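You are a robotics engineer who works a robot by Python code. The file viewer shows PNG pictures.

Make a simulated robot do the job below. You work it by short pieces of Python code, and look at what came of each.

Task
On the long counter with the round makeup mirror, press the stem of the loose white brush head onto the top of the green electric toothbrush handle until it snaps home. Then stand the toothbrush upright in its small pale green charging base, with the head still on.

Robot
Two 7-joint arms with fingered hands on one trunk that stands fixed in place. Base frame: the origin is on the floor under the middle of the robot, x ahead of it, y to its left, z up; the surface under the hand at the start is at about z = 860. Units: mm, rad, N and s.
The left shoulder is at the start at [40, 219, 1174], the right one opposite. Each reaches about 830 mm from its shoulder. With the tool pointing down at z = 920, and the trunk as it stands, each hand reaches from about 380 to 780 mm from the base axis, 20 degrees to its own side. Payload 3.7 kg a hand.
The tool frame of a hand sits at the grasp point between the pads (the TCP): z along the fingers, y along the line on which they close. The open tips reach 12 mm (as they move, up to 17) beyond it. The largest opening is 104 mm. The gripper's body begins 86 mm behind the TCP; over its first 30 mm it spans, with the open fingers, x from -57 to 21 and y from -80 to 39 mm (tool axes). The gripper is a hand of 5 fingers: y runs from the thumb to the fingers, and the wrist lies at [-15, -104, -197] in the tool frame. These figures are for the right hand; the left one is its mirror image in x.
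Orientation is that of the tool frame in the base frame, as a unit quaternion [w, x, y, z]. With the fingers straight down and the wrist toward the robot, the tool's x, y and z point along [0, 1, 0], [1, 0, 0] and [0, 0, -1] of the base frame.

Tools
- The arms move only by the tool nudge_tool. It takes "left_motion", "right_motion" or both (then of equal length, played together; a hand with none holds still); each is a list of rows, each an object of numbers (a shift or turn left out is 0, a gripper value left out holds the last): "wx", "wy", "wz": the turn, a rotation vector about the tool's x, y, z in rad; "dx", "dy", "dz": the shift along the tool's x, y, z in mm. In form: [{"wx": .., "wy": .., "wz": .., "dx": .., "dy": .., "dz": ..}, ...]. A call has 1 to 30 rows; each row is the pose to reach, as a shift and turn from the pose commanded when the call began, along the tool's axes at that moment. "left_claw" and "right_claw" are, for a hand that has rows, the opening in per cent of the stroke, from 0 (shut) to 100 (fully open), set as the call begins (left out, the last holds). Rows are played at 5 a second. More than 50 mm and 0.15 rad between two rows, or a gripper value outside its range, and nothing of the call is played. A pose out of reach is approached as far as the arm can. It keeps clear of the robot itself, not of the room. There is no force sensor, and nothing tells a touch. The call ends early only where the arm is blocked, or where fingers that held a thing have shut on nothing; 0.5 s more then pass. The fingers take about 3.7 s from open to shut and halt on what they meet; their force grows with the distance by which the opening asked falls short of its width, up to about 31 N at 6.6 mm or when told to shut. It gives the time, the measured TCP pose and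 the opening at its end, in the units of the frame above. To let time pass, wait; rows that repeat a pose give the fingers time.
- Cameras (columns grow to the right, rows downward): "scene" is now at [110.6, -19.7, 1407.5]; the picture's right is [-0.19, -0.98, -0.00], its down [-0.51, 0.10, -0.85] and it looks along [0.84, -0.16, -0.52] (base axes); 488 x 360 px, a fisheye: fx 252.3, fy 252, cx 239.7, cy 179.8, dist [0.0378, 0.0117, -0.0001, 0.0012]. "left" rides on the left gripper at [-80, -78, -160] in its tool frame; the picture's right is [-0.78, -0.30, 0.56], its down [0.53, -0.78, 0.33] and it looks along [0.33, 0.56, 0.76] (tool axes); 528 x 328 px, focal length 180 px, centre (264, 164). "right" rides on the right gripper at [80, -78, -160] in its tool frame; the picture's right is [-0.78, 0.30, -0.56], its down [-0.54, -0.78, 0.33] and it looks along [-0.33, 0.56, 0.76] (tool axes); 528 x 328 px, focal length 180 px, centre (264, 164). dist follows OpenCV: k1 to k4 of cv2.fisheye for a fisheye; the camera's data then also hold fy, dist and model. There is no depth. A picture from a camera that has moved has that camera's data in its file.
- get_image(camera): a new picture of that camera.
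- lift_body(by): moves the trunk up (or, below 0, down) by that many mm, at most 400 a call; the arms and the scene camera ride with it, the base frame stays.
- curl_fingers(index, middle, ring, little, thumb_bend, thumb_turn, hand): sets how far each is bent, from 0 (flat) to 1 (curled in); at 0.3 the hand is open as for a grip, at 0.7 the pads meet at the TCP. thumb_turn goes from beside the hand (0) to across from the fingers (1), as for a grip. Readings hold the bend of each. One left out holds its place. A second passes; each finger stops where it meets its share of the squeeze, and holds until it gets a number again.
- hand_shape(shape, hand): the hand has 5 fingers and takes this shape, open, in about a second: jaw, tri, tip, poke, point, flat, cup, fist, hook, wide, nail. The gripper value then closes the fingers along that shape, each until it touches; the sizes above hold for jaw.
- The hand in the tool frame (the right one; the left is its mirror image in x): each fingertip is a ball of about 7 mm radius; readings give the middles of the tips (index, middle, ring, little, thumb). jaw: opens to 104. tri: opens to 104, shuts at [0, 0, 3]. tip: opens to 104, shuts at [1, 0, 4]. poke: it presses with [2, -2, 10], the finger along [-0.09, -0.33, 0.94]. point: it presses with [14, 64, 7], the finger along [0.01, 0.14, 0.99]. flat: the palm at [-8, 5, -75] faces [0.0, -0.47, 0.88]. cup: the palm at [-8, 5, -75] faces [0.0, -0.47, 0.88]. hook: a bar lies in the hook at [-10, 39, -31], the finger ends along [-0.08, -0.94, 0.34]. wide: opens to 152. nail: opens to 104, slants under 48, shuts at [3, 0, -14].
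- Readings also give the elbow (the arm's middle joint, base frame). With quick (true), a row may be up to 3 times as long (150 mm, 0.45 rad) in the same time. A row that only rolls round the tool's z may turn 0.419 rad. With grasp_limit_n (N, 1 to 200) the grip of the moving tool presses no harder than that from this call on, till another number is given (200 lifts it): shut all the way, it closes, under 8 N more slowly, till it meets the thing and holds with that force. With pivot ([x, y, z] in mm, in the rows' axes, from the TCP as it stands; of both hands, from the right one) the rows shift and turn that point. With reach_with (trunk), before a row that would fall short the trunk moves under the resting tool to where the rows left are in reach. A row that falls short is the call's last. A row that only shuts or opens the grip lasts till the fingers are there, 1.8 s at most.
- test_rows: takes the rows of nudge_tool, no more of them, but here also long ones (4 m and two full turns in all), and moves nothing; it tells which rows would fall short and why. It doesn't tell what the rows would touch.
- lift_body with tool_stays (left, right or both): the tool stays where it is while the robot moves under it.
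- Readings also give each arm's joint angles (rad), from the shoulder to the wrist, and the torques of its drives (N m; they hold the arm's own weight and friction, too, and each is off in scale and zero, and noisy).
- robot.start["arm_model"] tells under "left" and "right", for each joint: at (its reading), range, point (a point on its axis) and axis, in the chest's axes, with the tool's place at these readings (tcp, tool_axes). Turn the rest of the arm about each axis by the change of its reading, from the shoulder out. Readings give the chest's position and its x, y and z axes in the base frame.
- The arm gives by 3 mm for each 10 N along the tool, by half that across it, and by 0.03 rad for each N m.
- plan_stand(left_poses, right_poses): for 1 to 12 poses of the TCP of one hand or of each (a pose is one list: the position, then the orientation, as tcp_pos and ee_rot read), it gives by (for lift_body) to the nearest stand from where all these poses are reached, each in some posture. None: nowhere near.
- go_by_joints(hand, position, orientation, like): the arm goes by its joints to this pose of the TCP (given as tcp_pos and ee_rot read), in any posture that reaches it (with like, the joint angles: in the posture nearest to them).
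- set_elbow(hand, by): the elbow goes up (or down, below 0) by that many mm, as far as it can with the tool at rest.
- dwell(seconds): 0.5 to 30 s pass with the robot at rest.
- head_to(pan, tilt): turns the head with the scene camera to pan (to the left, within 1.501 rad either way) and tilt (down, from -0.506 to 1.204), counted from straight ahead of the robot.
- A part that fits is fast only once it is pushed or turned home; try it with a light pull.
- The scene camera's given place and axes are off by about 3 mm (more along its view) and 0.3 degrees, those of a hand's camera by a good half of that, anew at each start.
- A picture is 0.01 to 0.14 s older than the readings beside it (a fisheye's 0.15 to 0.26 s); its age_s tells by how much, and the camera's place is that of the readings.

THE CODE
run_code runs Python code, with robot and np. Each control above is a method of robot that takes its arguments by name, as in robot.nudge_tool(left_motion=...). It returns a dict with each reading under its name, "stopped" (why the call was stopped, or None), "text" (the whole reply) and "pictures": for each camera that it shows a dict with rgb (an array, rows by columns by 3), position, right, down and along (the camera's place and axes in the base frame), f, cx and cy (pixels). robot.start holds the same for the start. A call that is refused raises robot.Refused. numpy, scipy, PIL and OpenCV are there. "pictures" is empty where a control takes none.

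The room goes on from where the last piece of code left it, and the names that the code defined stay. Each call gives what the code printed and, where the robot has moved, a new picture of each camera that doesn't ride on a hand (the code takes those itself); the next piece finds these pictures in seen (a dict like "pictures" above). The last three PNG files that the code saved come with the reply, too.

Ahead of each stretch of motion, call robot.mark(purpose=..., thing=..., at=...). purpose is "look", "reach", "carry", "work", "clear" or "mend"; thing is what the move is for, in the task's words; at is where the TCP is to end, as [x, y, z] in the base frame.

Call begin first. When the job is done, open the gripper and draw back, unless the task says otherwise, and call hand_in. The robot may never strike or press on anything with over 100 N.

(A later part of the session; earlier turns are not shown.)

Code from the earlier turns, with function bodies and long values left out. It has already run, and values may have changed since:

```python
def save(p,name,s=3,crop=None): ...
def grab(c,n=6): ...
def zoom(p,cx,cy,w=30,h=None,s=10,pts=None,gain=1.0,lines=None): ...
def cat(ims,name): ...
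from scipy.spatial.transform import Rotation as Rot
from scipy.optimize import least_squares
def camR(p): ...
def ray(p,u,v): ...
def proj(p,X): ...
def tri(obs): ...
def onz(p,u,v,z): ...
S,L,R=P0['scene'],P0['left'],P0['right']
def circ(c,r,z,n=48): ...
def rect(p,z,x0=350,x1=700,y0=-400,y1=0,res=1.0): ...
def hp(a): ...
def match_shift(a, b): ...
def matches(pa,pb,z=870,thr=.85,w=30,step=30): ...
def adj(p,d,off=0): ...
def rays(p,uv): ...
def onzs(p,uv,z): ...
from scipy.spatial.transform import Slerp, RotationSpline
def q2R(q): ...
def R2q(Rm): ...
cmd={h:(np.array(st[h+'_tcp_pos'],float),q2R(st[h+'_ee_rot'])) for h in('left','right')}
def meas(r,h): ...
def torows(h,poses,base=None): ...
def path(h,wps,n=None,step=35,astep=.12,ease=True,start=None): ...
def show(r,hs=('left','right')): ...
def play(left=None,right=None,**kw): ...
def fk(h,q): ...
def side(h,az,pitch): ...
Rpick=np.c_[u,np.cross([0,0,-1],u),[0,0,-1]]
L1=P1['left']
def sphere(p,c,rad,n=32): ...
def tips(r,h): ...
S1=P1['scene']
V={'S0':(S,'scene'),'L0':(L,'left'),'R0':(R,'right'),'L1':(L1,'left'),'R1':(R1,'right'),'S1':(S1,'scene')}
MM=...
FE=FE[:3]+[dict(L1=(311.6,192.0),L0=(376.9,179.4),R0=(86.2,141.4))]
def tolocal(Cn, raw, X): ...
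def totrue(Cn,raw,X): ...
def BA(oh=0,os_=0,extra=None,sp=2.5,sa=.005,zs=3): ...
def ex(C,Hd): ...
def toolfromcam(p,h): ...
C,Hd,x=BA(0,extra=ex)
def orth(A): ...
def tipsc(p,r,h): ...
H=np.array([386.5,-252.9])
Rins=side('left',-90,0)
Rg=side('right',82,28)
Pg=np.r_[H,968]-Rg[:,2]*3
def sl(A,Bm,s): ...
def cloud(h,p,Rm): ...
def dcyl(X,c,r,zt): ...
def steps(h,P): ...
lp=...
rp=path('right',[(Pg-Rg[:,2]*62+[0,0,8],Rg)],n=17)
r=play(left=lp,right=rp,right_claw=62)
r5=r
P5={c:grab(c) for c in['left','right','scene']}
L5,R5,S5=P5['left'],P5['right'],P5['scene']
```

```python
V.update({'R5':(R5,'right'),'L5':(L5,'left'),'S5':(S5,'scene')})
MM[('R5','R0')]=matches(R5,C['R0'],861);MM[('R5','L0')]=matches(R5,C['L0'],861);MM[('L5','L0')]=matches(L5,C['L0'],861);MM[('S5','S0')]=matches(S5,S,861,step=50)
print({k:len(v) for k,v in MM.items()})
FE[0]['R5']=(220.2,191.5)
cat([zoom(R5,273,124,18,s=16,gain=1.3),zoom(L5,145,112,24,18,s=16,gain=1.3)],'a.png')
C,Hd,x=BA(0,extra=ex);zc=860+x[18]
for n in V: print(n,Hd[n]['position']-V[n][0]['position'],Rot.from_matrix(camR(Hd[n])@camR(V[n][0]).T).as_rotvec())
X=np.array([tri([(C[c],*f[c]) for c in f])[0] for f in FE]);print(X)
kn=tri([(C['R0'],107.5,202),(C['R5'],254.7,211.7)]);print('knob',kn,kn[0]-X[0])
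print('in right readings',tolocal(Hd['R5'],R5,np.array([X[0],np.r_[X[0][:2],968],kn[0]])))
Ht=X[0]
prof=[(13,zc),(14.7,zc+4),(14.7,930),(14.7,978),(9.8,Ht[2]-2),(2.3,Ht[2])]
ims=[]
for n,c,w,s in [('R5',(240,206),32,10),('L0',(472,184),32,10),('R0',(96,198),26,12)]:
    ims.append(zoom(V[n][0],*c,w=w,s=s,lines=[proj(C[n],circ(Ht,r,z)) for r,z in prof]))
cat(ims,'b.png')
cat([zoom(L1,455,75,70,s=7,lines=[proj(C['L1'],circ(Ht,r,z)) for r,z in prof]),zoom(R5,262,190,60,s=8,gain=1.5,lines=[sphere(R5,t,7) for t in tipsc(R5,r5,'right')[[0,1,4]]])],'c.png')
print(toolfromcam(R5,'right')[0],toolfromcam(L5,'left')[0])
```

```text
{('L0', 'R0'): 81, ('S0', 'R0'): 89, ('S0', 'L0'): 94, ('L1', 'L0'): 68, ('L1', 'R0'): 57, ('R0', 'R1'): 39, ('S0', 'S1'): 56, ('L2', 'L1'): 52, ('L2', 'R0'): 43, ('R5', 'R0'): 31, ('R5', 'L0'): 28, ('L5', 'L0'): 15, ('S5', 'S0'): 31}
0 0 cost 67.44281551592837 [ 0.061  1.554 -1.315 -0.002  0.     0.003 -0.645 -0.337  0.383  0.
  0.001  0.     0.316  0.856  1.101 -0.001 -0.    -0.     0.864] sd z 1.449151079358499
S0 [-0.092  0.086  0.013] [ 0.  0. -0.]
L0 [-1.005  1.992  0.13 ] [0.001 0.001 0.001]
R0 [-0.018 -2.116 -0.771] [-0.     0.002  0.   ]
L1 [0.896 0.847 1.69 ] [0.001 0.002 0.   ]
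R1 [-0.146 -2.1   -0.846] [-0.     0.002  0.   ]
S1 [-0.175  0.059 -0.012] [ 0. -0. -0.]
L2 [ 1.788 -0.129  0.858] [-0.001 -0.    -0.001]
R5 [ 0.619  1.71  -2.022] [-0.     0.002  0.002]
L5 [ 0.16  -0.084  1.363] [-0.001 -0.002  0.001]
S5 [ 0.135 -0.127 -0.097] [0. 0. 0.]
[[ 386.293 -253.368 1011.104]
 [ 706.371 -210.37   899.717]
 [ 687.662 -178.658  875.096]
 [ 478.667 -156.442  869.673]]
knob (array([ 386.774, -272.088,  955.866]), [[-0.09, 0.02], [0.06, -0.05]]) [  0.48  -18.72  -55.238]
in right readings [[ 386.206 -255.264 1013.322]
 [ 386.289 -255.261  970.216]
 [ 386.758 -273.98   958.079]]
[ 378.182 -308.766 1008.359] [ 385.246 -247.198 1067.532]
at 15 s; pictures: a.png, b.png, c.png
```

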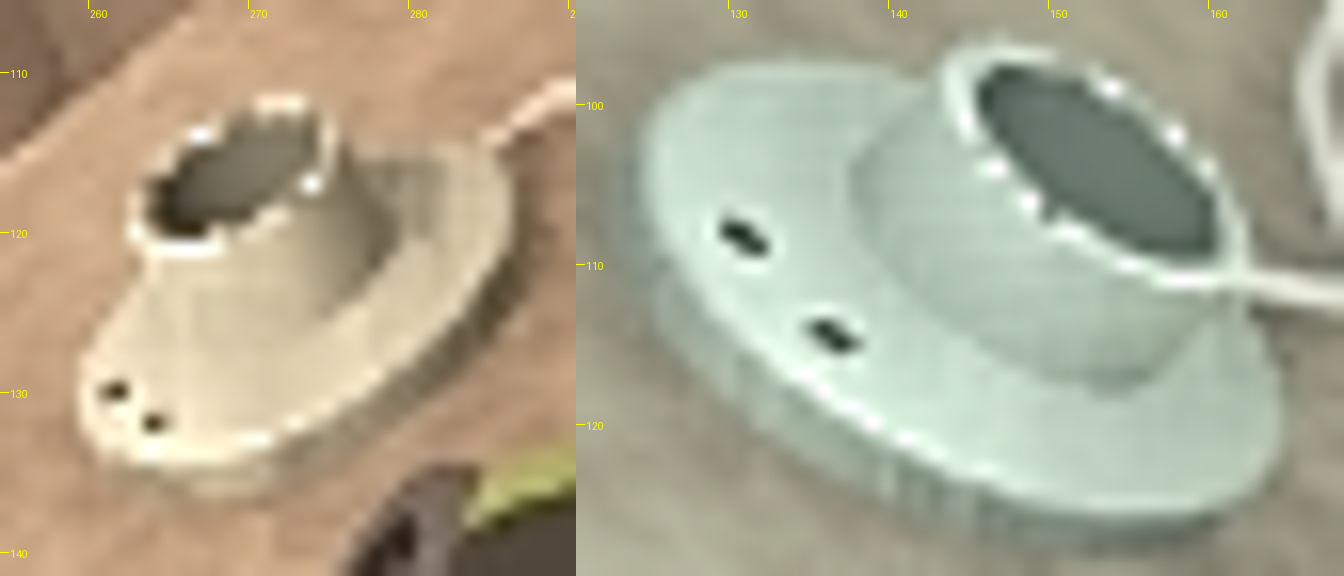

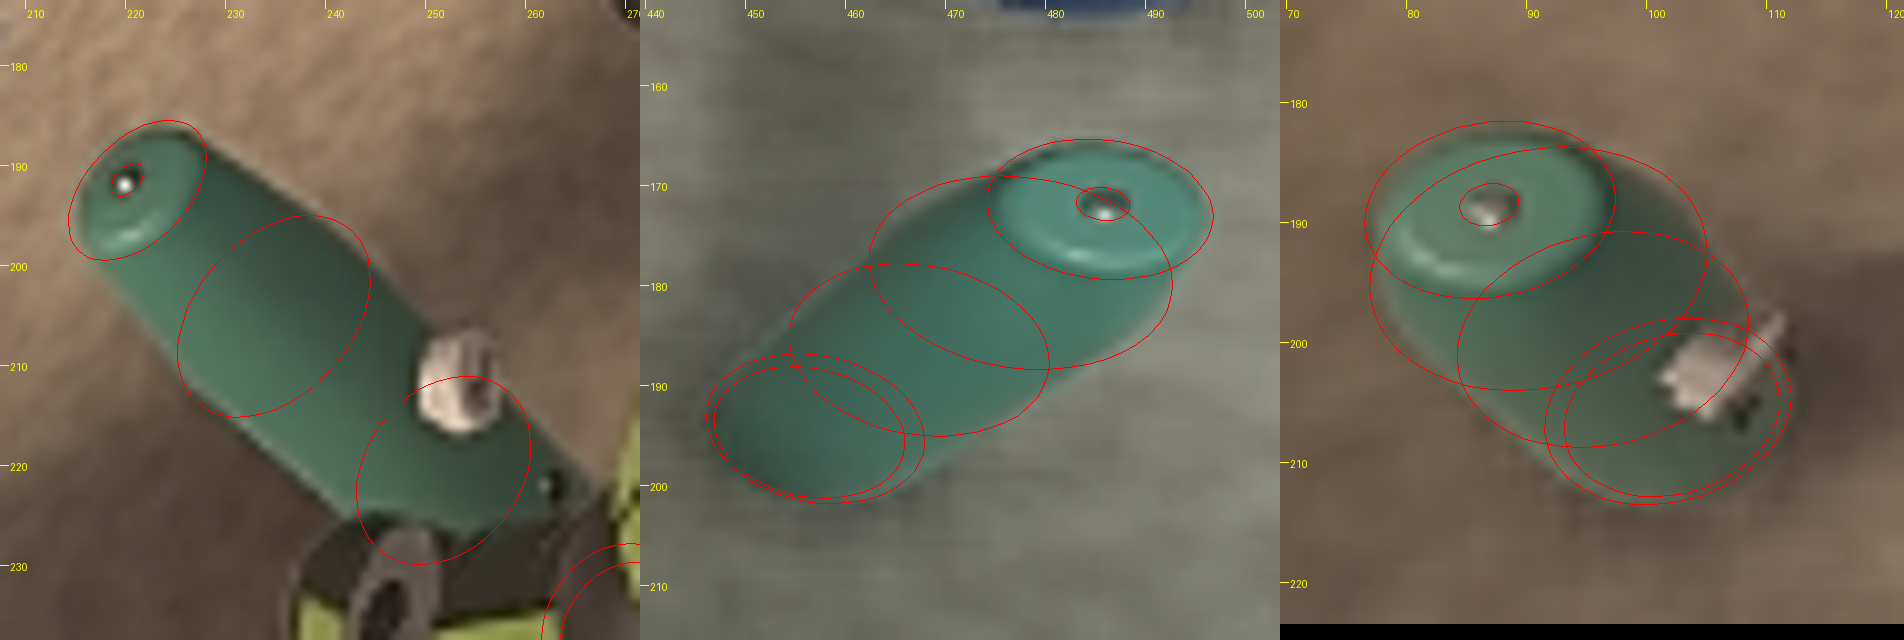

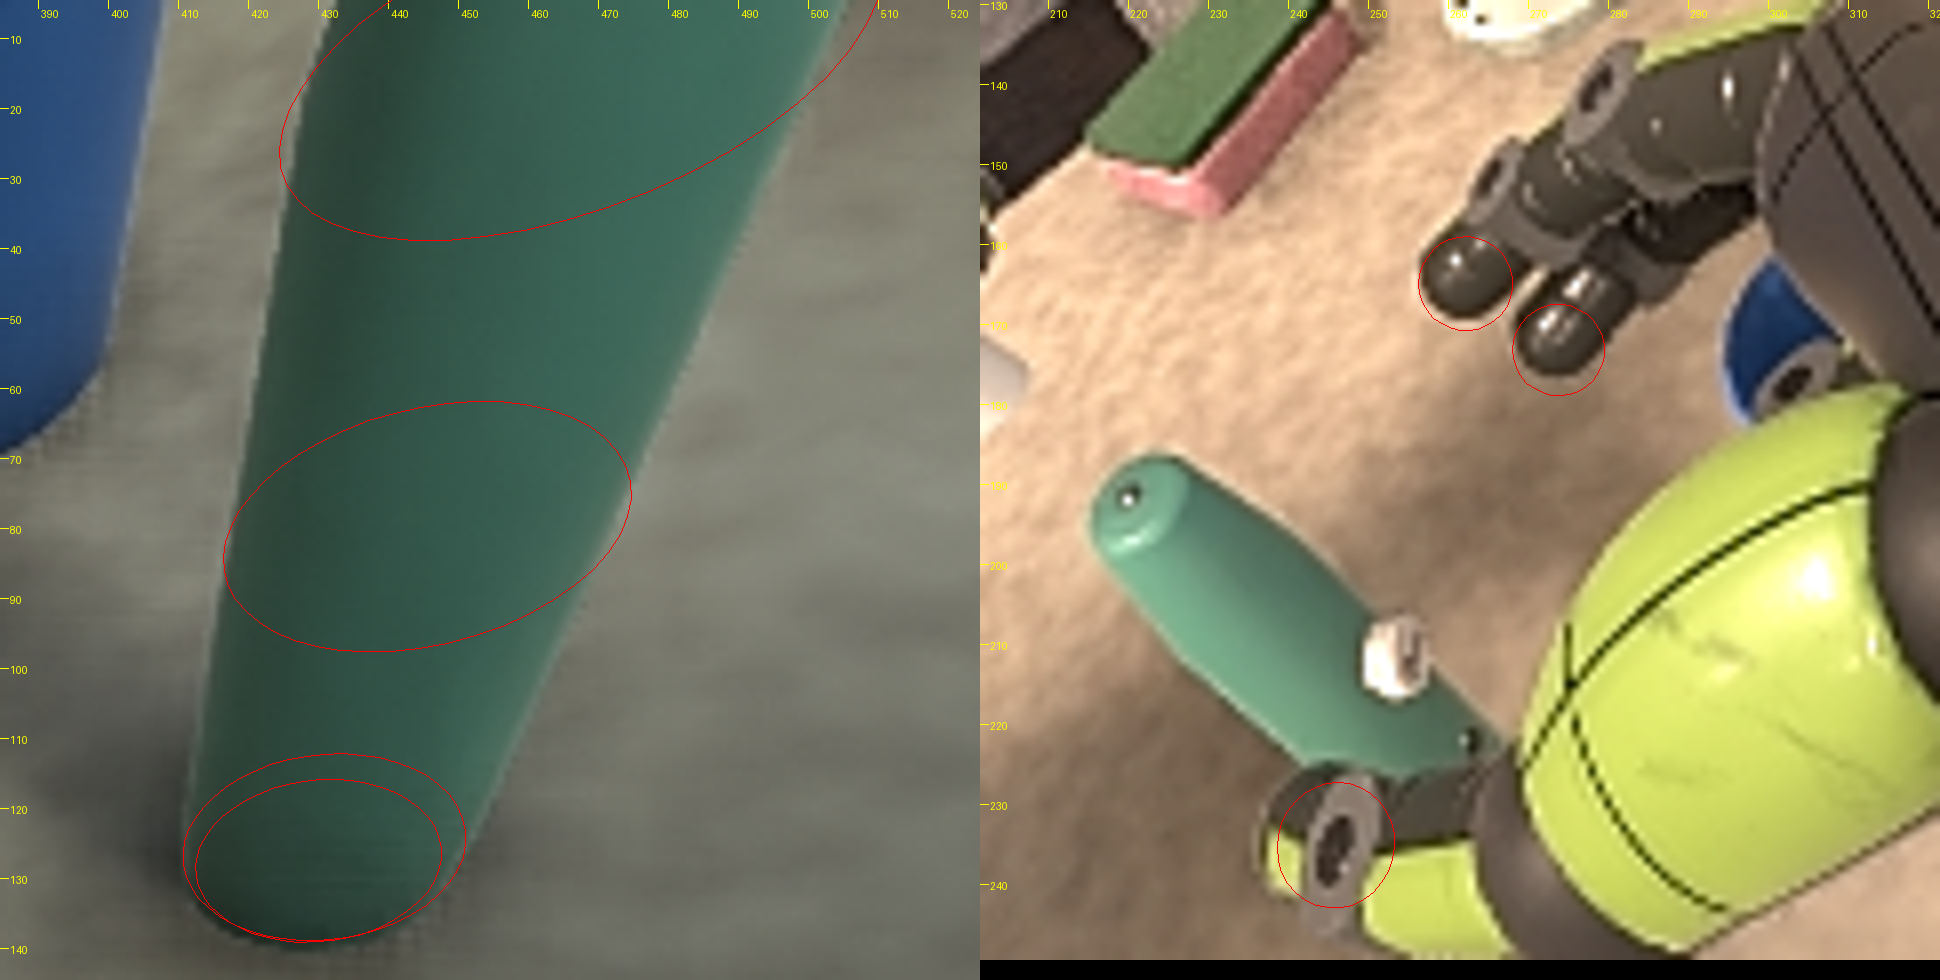

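```python
Pg=np.array([386.8,-258.8,968.2])
robot.mark(purpose='reach',thing='green electric toothbrush handle',at=Pg.tolist())
p0=cmd['right'][0]
r=play(right=[(p0+(Pg-p0)*s,Rg) for s in(.12,.35,.6,.8,.93,1)],right_claw=42);r6=r
P6={c:grab(c) for c in['left','right','scene']}
R6=P6['right'];T6=tipsc(R6,r6,'right')
print(T6[[0,1,4]],toolfromcam(R6,'right')[0])
Hr=tolocal(C['R5'],R5,Ht)
cat([zoom(R6,235,180,70,60,s=8,gain=1.4,lines=[sphere(R6,t,7) for t in T6[[0,1,4]]]+[proj(R6,tolocal(C['R5'],R5,circ(Ht,r,z))) for r,z in prof[3:]]),zoom(P6['scene'],332,270,40,s=10,gain=1.4)],'a.png')
save(P6['left'],'b.png',3)
```

```text
t 16.4 stopped None
right tcp [ 386.6 -258.6  969.3] err [-0.2  0.2  1.1] [ 0.    -0.008  0.001] gap 42.4 
  bend [0.53, 0.53, 0.95, 0.96, 0.54, 1.0] tips [[8.5, 28.1, 4.2], [-9.3, 29.2, 4.1], [-25.3, -7.8, -54.9], [-36.6, -8.2, -62.0], [0.5, -30.2, 3.0]] 
  q [2.108, 1.798, -2.494, 2.169, -0.841, 0.272, -3.025] tau [3.67, -5.23, 5.4, 2.85, 0.09, -0.71, -0.06] elbow [-5.0, -530.8, 1128.4]
[[ 416.088 -252.704  974.983]
 [ 416.139 -261.215  959.311]
 [ 357.716 -249.598  968.105]] [ 387.243 -256.535  969.262]
at 16 s; pictures: scene, a.png, b.png
```

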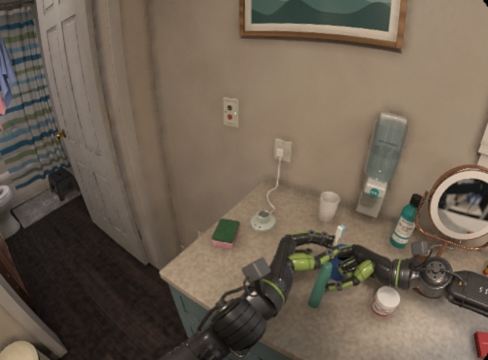

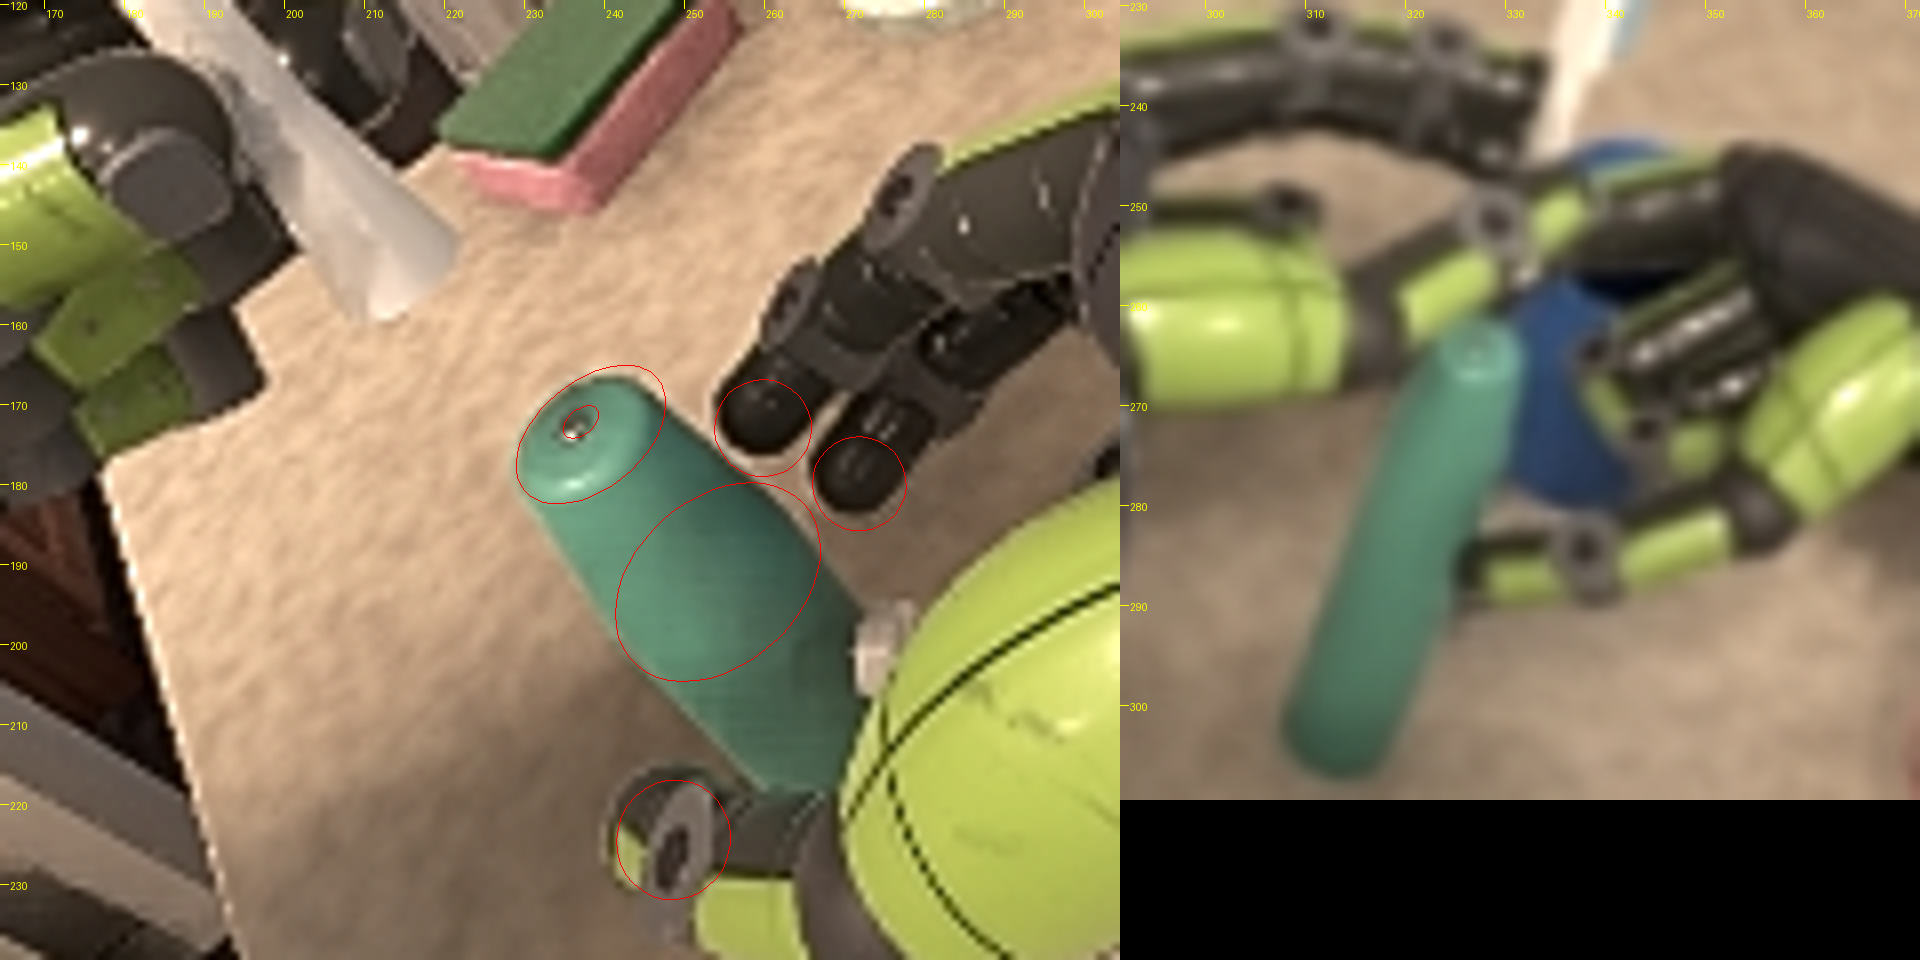

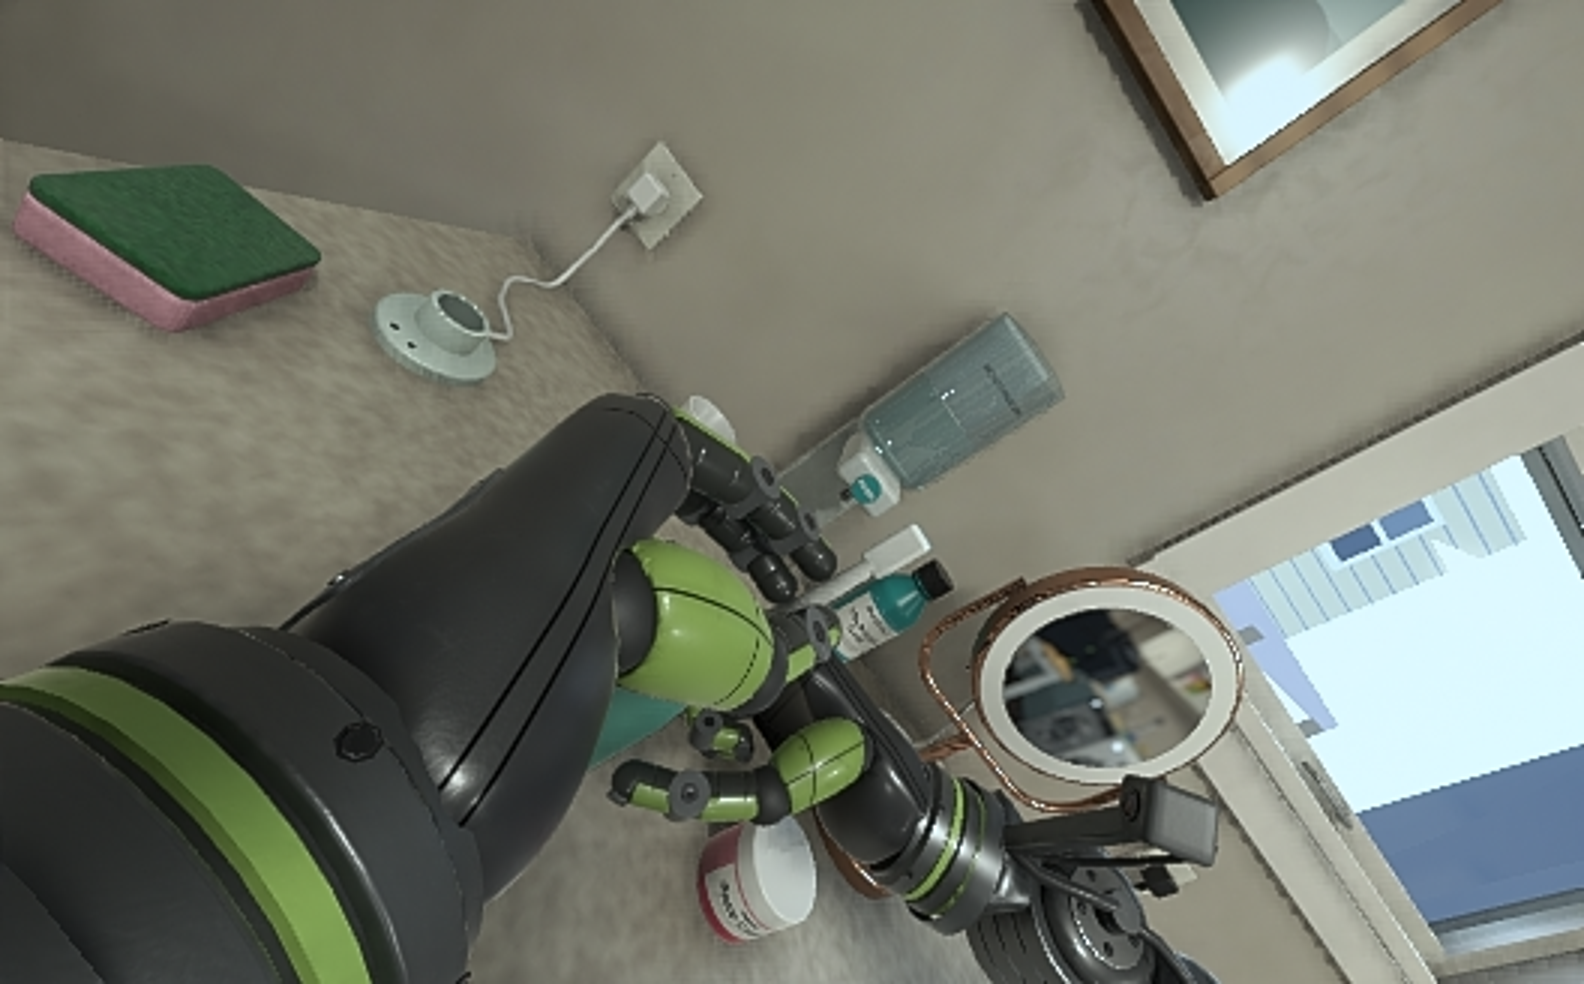

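```python
p0=cmd['right'][0]-Rg[:,1]*1.2
r=play(right=[(p0,Rg)]*5,right_claw=0,grasp_limit_n=16);r7=r
P7={c:grab(c) for c in['left','right','scene']}
R7,L7,S7=P7['right'],P7['left'],P7['scene'];T7=tipsc(R7,r7,'right');show(r7,['left'])
cat([zoom(R7,210,150,85,85,s=6,gain=1.4,lines=[sphere(R7,t,7) for t in T7[[0,1,4]]]),zoom(S7,332,265,45,s=9,gain=1.4)],'a.png')
cat([zoom(p,284,192,32,26,s=9,gain=1.2) for p in(L5,P6['left'],L7)],'b.png')
```

```text
t 17.9 stopped None
right tcp [ 386.7 -258.2  969. ] err [1.1 0.4 0.8] [ 0.    -0.008  0.001] gap 21.2 
  bend [0.62, 0.62, 0.97, 0.99, 0.62, 1.0] tips [[9.6, 18.1, 3.4], [-8.3, 18.8, 4.1], [-25.4, -7.2, -58.7], [-36.0, -6.6, -65.4], [0.4, -17.7, 4.0]] 
  q [2.096, 1.801, -2.482, 2.173, -0.85, 0.274, -3.018] tau [4.04, -5.84, 5.49, 2.75, 0.15, -0.87, -0.04] elbow [-3.0, -530.9, 1128.5]
t 17.9 stopped None
left tcp [ 384.2 -247.1 1068. ] err [-2.3  0.9  2. ] [ 0. -0. -0.] gap 4.9 
  bend [0.68, 0.66, 1.0, 1.0, 0.68, 1.0] tips [[-9.2, 9.2, 3.5], [10.2, 12.3, 3.9], [25.1, -3.5, -64.6], [37.1, -4.7, -71.2], [2.1, -11.0, 3.5]] 
  q [0.524, -0.024, -1.058, 1.941, -0.105, -0.696, 2.093] tau [9.55, -5.89, 3.27, 5.39, -0.51, 1.19, -0.04] elbow [206.6, 192.3, 906.4]
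at 18 s; pictures: scene, a.png, b.png
```

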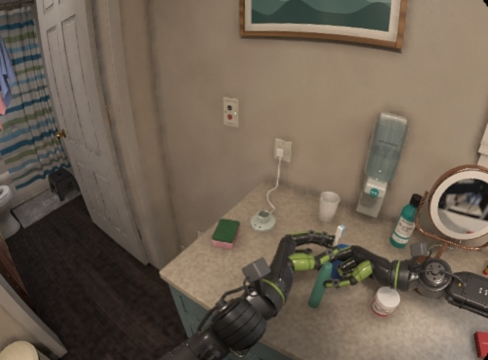

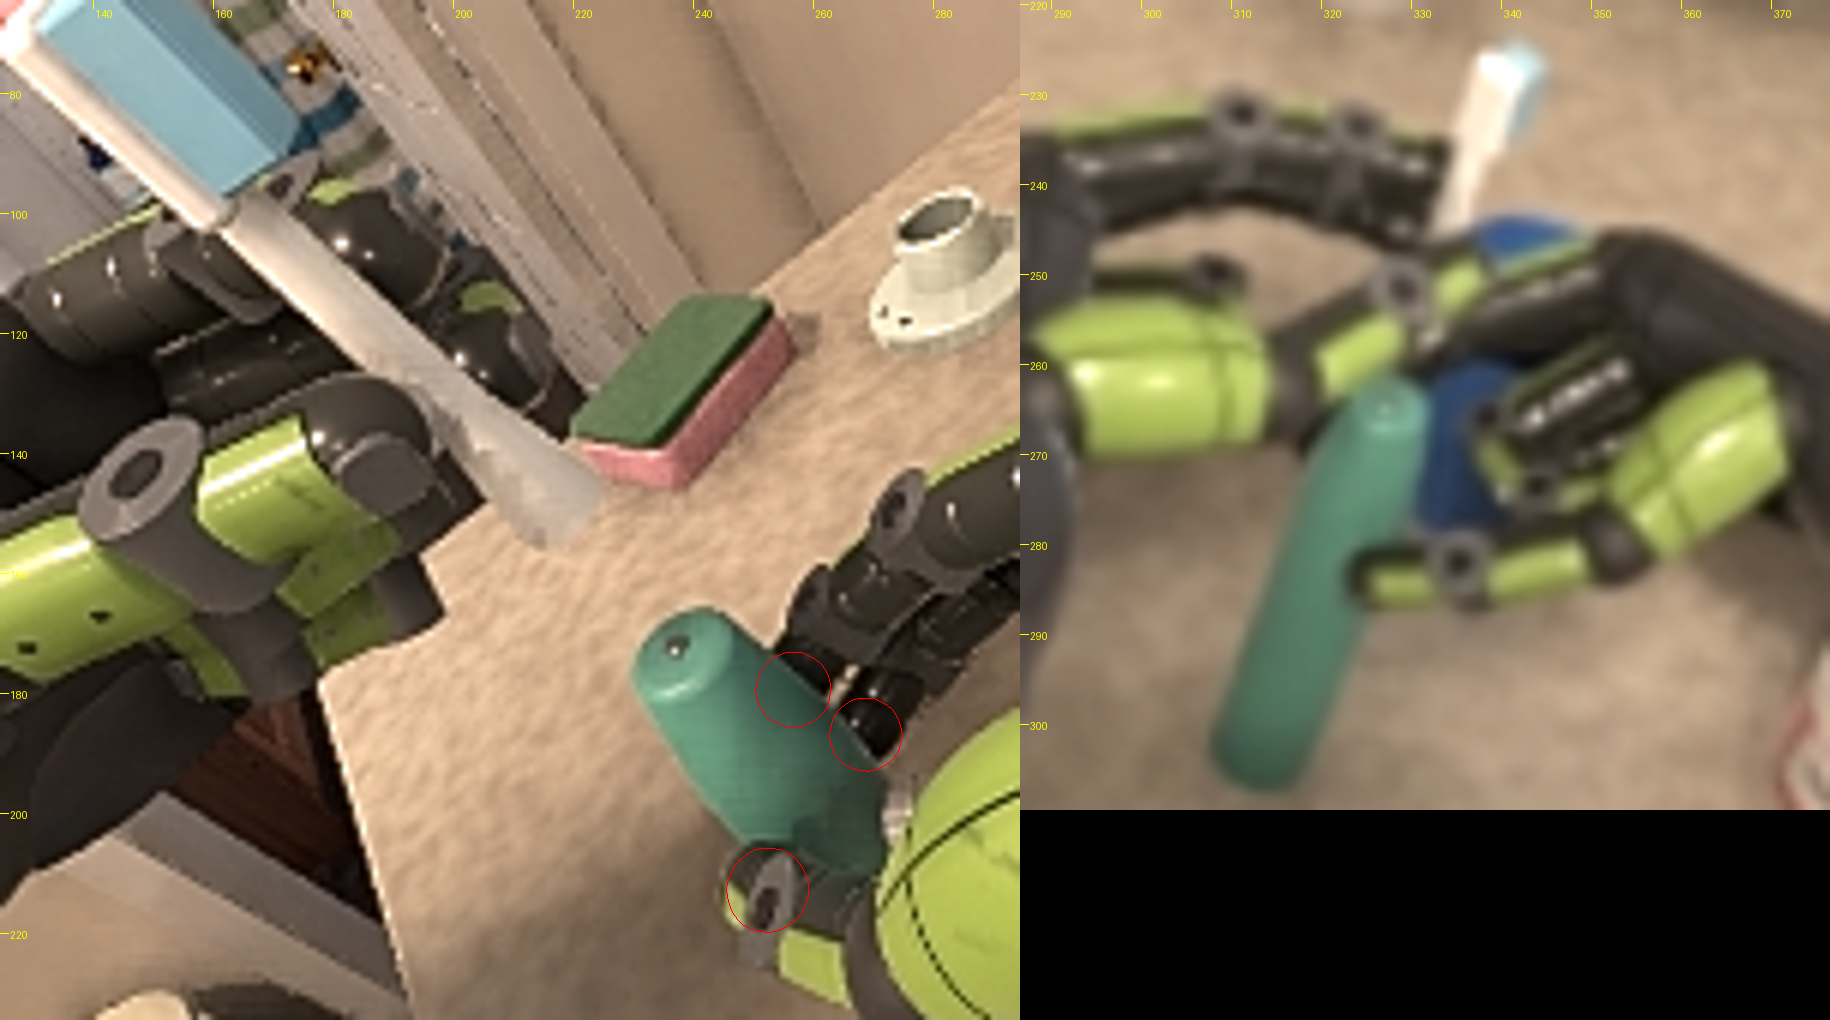

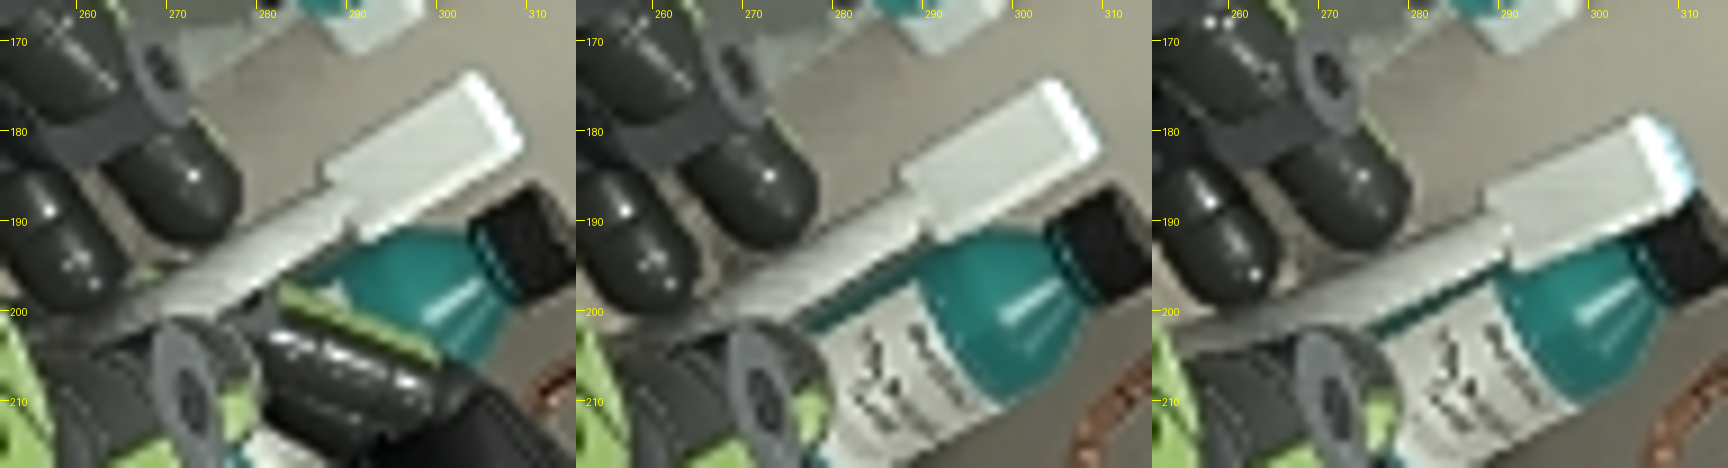

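```python
cat([zoom(R7,150,80,40,s=12,gain=1.1),zoom(R7,218,152,34,s=14,gain=1.3)],'a.png')
cat([zoom(L7,284,192,32,26,s=18,gain=1.0),zoom(L7,216,250,26,s=14,gain=1.6)],'b.png')
cat([zoom(R7,284,108,20,s=14,gain=1.2),zoom(L7,145,112,24,18,s=14,gain=1.2),zoom(S7,334,246,24,s=14,gain=1.2)],'c.png')
```

```text
at 18 s; pictures: a.png, b.png, c.png
```

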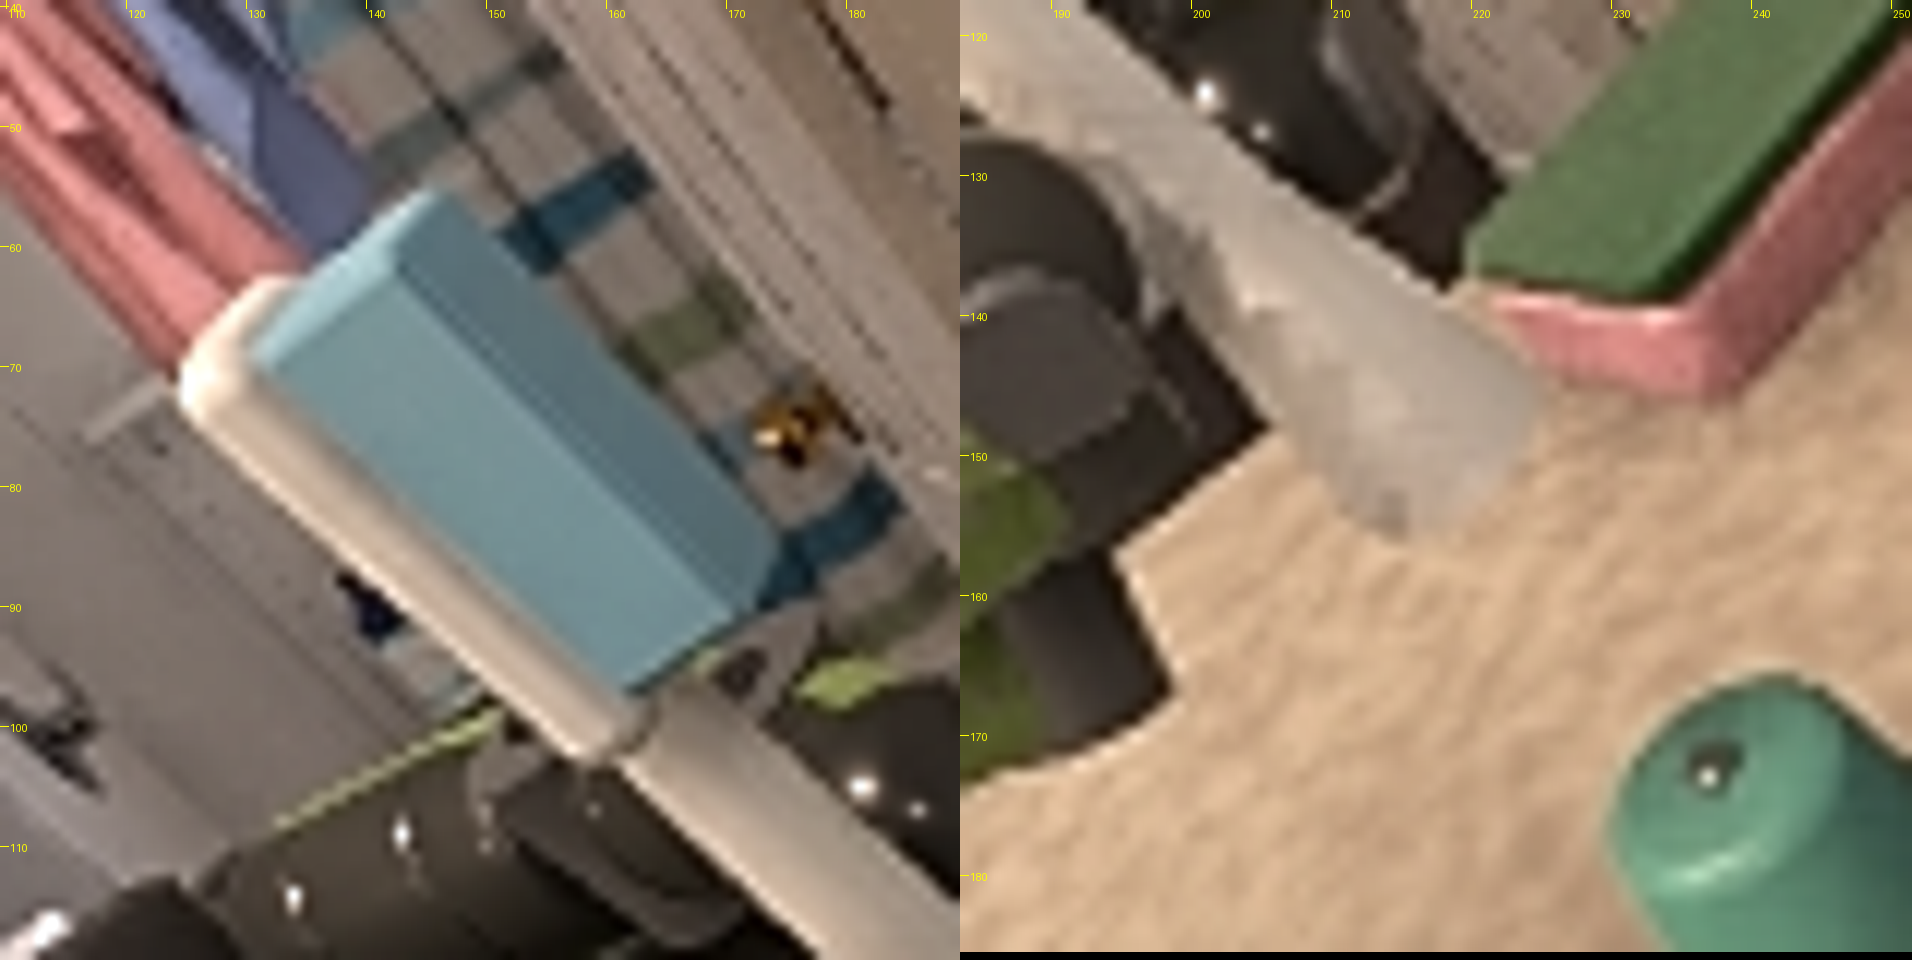

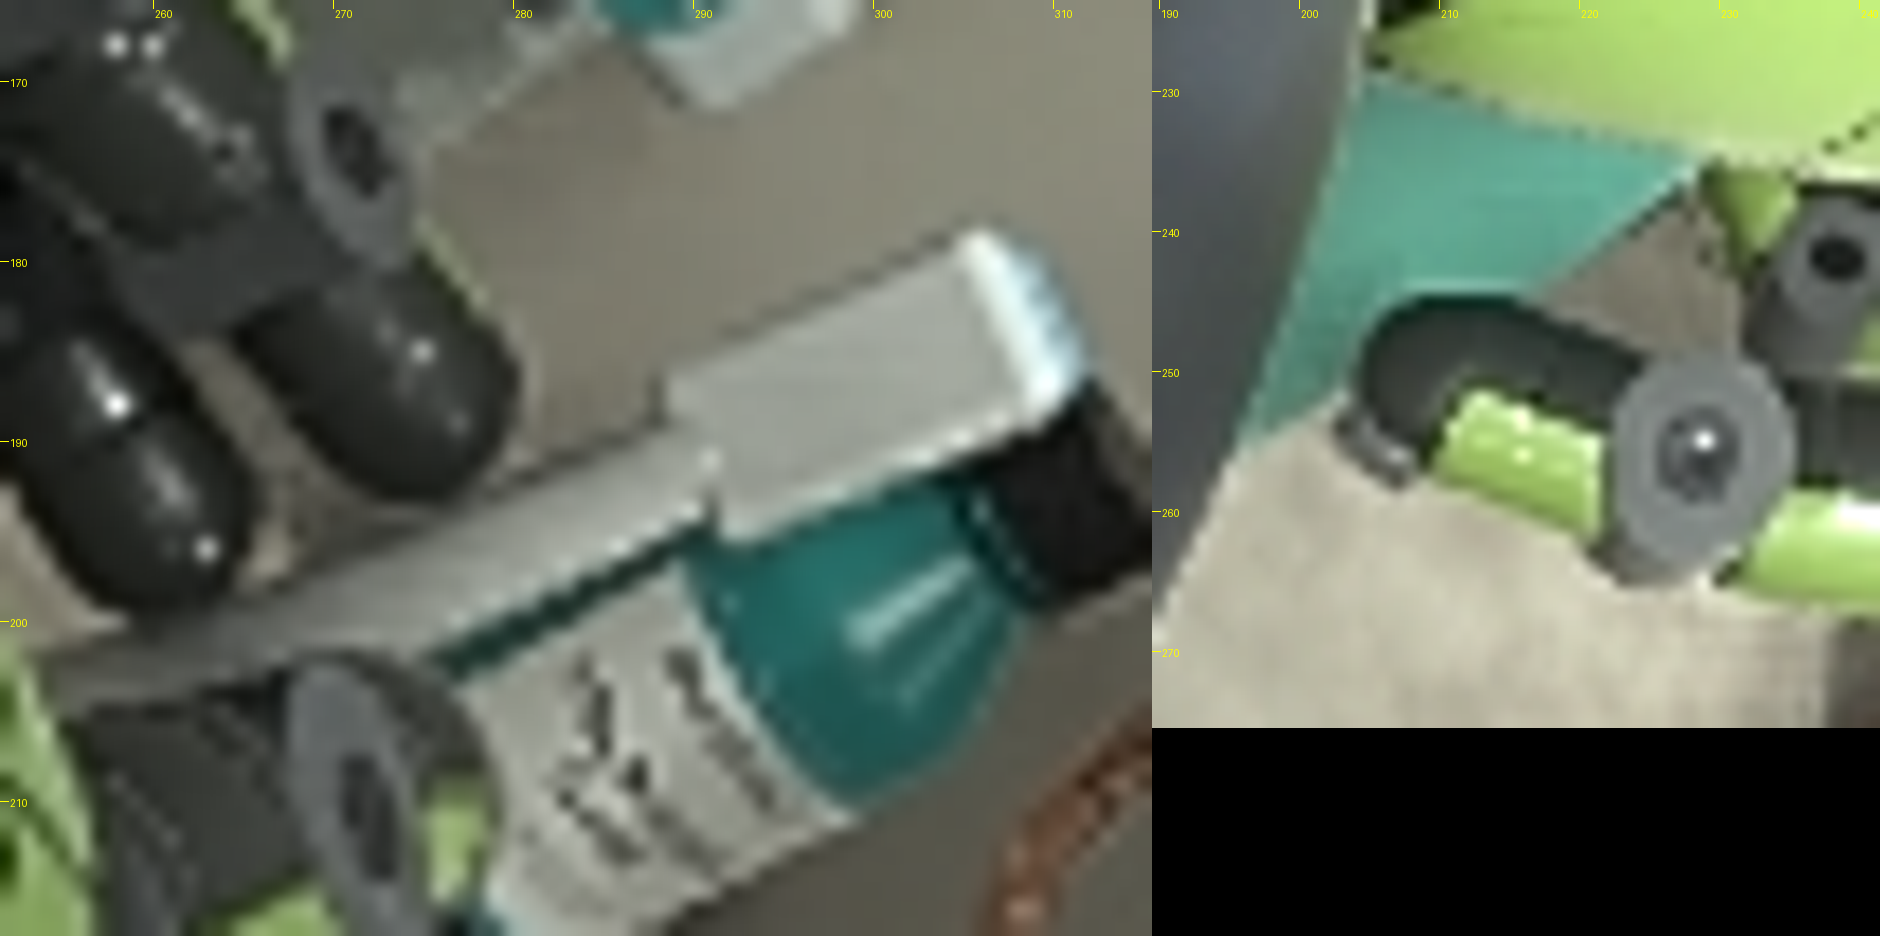

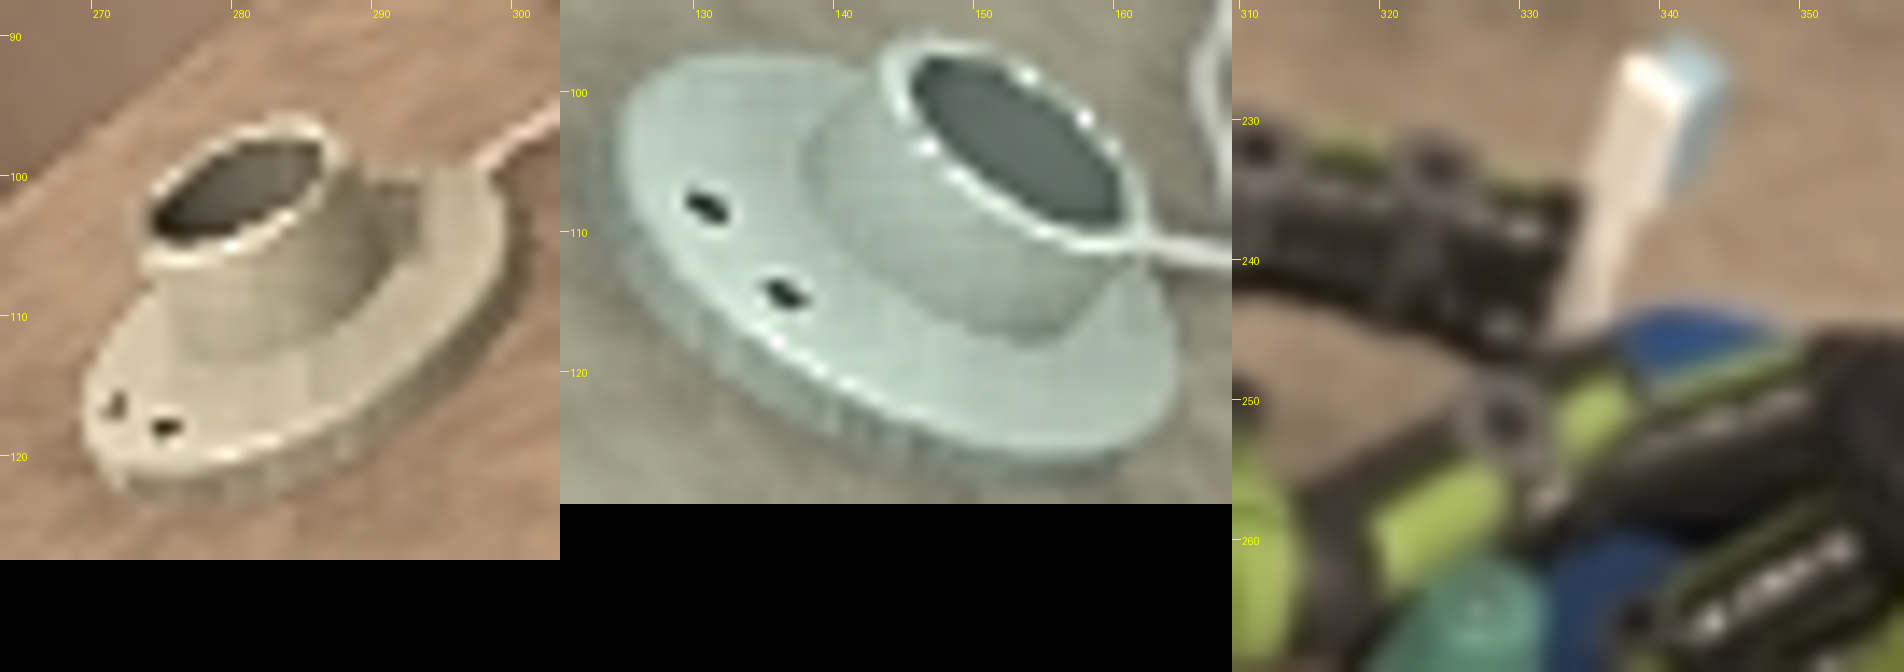

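```python
V.update({'R7':(R7,'right'),'L7':(L7,'left'),'S7':(S7,'scene')})
MM[('R7','R0')]=matches(R7,C['R0'],861);MM[('R7','L0')]=matches(R7,C['L0'],861);MM[('R7','R5')]=matches(R7,R5,862);MM[('L7','L0')]=matches(L7,C['L0'],861);MM[('L7','L5')]=matches(L7,L5,861);MM[('S7','S0')]=matches(S7,S,861,step=50)
MM[('R7','S7')]=matches(R7,S7,862)
print({k:len(v) for k,v in MM.items()})
FE[1].update(R5=(269.3,116.4),L5=(153.1,103.4),L7=(153.1,103.4),R7=(280.5,101.0))
FE[2].update(R5=(261.6,129.9),L5=(130.9,108.2),L7=(130.9,108.2),R7=(271.7,116.3))
C,Hd,x=BA(0,extra=ex);zc=860+x[18];xBA=x
for n in ['R5','L5','R7','L7','S7']: print(n,Hd[n]['position']-V[n][0]['position'],Rot.from_matrix(camR(Hd[n])@camR(V[n][0]).T).as_rotvec())
print([tri([(C[c],*f[c]) for c in f]) for f in FE[:3]])
print('nub',tri([(C['R7'],237.2,172.3),(C['S7'],327.2,264.5)]))
from scipy.spatial import ConvexHull
def sdpoly(P,q):
    hl=ConvexHull(P);return (np.array(q)@hl.equations[:,:2].T+hl.equations[:,2]).max(1)
def box(x0,x1,y,z0,z1): return np.array([[a,b,c] for a in(x0,x1) for b in(-y,y) for c in(z0,z1)])
def rbox(x0,x1,y,z0,z1,e=.7): return np.r_[box(x0+e,x1-e,y-e,z0,z1),box(x0+e,x1-e,y,z0+e,z1-e),box(x0,x1,y-e,z0+e,z1-e)]
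dim0=np.array([6,3.7,2.75,20,54,76,5.5,2,4.2,10,55.5,74.5]);dims=np.array([.4,.4,.3,3,.7,.7,.4,.4,.7,1,1,1])
def parts(d):
    return [np.r_[circ([0,0],d[0],0),circ([0,0],d[1],d[3])],np.r_[circ([0,0],d[1],d[3]),circ([0,0],d[2],d[4])],rbox(-d[7],d[7],d[6],d[4],d[5]),box(d[7],d[9],d[8],d[10],d[11])]
def hpose(x): return x[:3],Rot.from_rotvec([x[3],x[4],0]).as_matrix()@Rot.from_rotvec([0,0,x[5]]).as_matrix()
def hres(x,d,cam,o):
    p,Rm=hpose(x);PP=[proj(cam,p+q@Rm.T) for q in parts(d)];r=[]
    if 'stem' in o: r+=list(np.minimum(sdpoly(PP[0],o['stem']),sdpoly(PP[1],o['stem'])))
    if 'block' in o: r+=list(sdpoly(PP[2],o['block']))
    K=dict(A=(d[7],-d[8],d[11]),B=(d[9],-d[8],d[11]),C=(d[9],d[8],d[11]),D=(d[7],-d[8],d[10]),E=(d[9],-d[8],d[10]),F=(d[9],d[8],d[10]),tip=(0,0,d[5]),btop=((d[7]+d[9])/2,0,d[11]))
    for k in K:
        if k in o: r+=list(proj(cam,p+Rm@K[k])[0]-o[k])
    if 'axis' in o:
        a,b=proj(cam,[p,p+Rm[:,2]*60]);t=(b-a)/np.linalg.norm(b-a)
        r+=[(q[0]-a[0])*t[1]-(q[1]-a[1])*t[0] for q in o['axis']]
    return np.array(r)
def hlines(x,d,cam):
    p,Rm=hpose(x);out=[]
    for q in parts(d):
        P=proj(cam,p+q@Rm.T);v=ConvexHull(P).vertices;out.append(P[np.r_[v,v[0]]])
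    return out
O7={'R7':dict(A=(130.5,69.5),B=(142.3,61.2),C=(145.7,55),D=(161.5,97.3),E=(171.2,90.3),F=(174.5,84.6),stem=[(161.5,103.3),(177,118.5),(173.5,100.7),(189,114),(212,133.5),(218,138.3),(199,139),(205.5,148),(211,153.5),(215.5,156),(220.5,152.7),(224,147.5),(196,120.3)],block=[(124.4,72),(128,65),(135,83.2),(152,98),(159,103)]),
 'L7':dict(stem=[(280,192.5),(288,189.2),(276,201.5),(290,194.5),(270,197)],block=[(290,185.7),(303,179.3),(295,195),(306,190),(288.6,188),(291.5,194.5),(308.3,182.3)]),
 'S7':dict(tip=(339.7,227),btop=(342.3,226.3),axis=[(335,242),(336.2,238.5)])}
def f(x): return np.r_[np.concatenate([hres(x[:6],dim0+x[6:],C[n],O7[n]) for n in O7])/.4,x[6:]/dims]
s=least_squares(f,np.r_[386,-252,1039,0,0,-1.1,np.zeros(12)],loss='soft_l1');x7=s.x[:6];dim=dim0+s.x[6:]
print(s.cost,x7,dim,'axis',hpose(x7)[1][:,2]);print({n:hres(x7,dim,C[n],O7[n]).round(1) for n in O7})
cat([zoom(R7,180,110,62,s=7,lines=hlines(x7,dim,C['R7'])),zoom(L7,255,215,60,s=8,lines=hlines(x7,dim,C['L7'])+[proj(C['L7'],circ(Ht,14.5,z)) for z in(900,920,940,960,978)])],'a.png')
cat([zoom(S7,328,265,45,s=10,lines=hlines(x7,dim,C['S7'])+[proj(C['S7'],circ(Ht,r,z)) for r,z in prof])],'b.png')
```

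```text
{('L0', 'R0'): 81, ('S0', 'R0'): 89, ('S0', 'L0'): 94, ('L1', 'L0'): 68, ('L1', 'R0'): 57, ('R0', 'R1'): 39, ('S0', 'S1'): 56, ('L2', 'L1'): 52, ('L2', 'R0'): 43, ('R5', 'R0'): 31, ('R5', 'L0'): 28, ('L5', 'L0'): 15, ('S5', 'S0'): 31, ('R7', 'R0'): 24, ('R7', 'L0'): 31, ('R7', 'R5'): 40, ('L7', 'L0'): 15, ('L7', 'L5'): 20, ('S7', 'S0'): 30, ('R7', 'S7'): 23}
0 0 cost 87.15408336150682 [-0.02   1.663 -1.252 -0.002  0.001  0.003 -0.617 -0.315  0.392  0.
  0.001  0.     0.35   1.103  1.55  -0.001 -0.    -0.     0.713] sd z 1.3703963251361297
R5 [ 0.399  1.346 -1.663] [0.    0.001 0.001]
L5 [-0.044 -0.513  1.208] [ 0.    -0.002  0.   ]
R7 [ 0.522  0.835 -1.649] [-0.001  0.003  0.002]
L7 [-0.024 -0.317  1.609] [-0.001 -0.001  0.001]
S7 [-0.102  0.067  0.044] [-0.  0. -0.]
[(array([ 386.228, -253.512, 1010.947]), [[0.03, 0.03], [0.12, 0.08], [0.05, -0.17], [0.02, -0.01]]), (array([ 708.488, -210.363,  897.182]), [[-0.34, 0.29], [-0.24, -0.03], [0.14, -0.04], [-0.18, 0.01], [0.35, 0.25], [0.43, 0.26], [0.07, -0.08]]), (array([ 688.164, -178.933,  873.569]), [[0.17, 0.38], [-0.18, 0.14], [0.07, 0.04], [-0.02, -0.05], [0.09, -0.31], [0.16, -0.32], [0.11, 0.06]])]
nub (array([ 386.337, -253.451, 1009.948]), [[0.0, 0.24], [-0.01, -0.11]])
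35.59108968598765 [ 388.125 -252.901 1039.653   -0.014   -0.125   -1.282] [ 6.596  4.43   2.867 21.389 53.509 74.276  5.384  1.877  3.793  9.924
 54.623 72.711] axis [-0.124  0.014  0.992]
{'R7': array([ 0.1,  0.1,  0.1,  0.3,  0.3,  0.3, -0.7,  0.6,  0.3,  0.2, -0.6,
       -0.7,  0.2, -0.9, -0.2,  0.5,  0.4,  0.7,  0.3, -0.2, -0.6, -0.4,
        0.4,  0.2, -0.2,  0.1,  0.3,  0.3, -0.5, -0.3]), 'L7': array([-0.4, -0.2,  0.1,  0.1, -1. , -0.4,  0. , -0. , -0.3, -0.3, -0.4,
        0.1]), 'S7': array([0.9, 2.8, 0.3, 2.8, 0.2, 0.5])}
at 18 s; pictures: a.png, b.png
```

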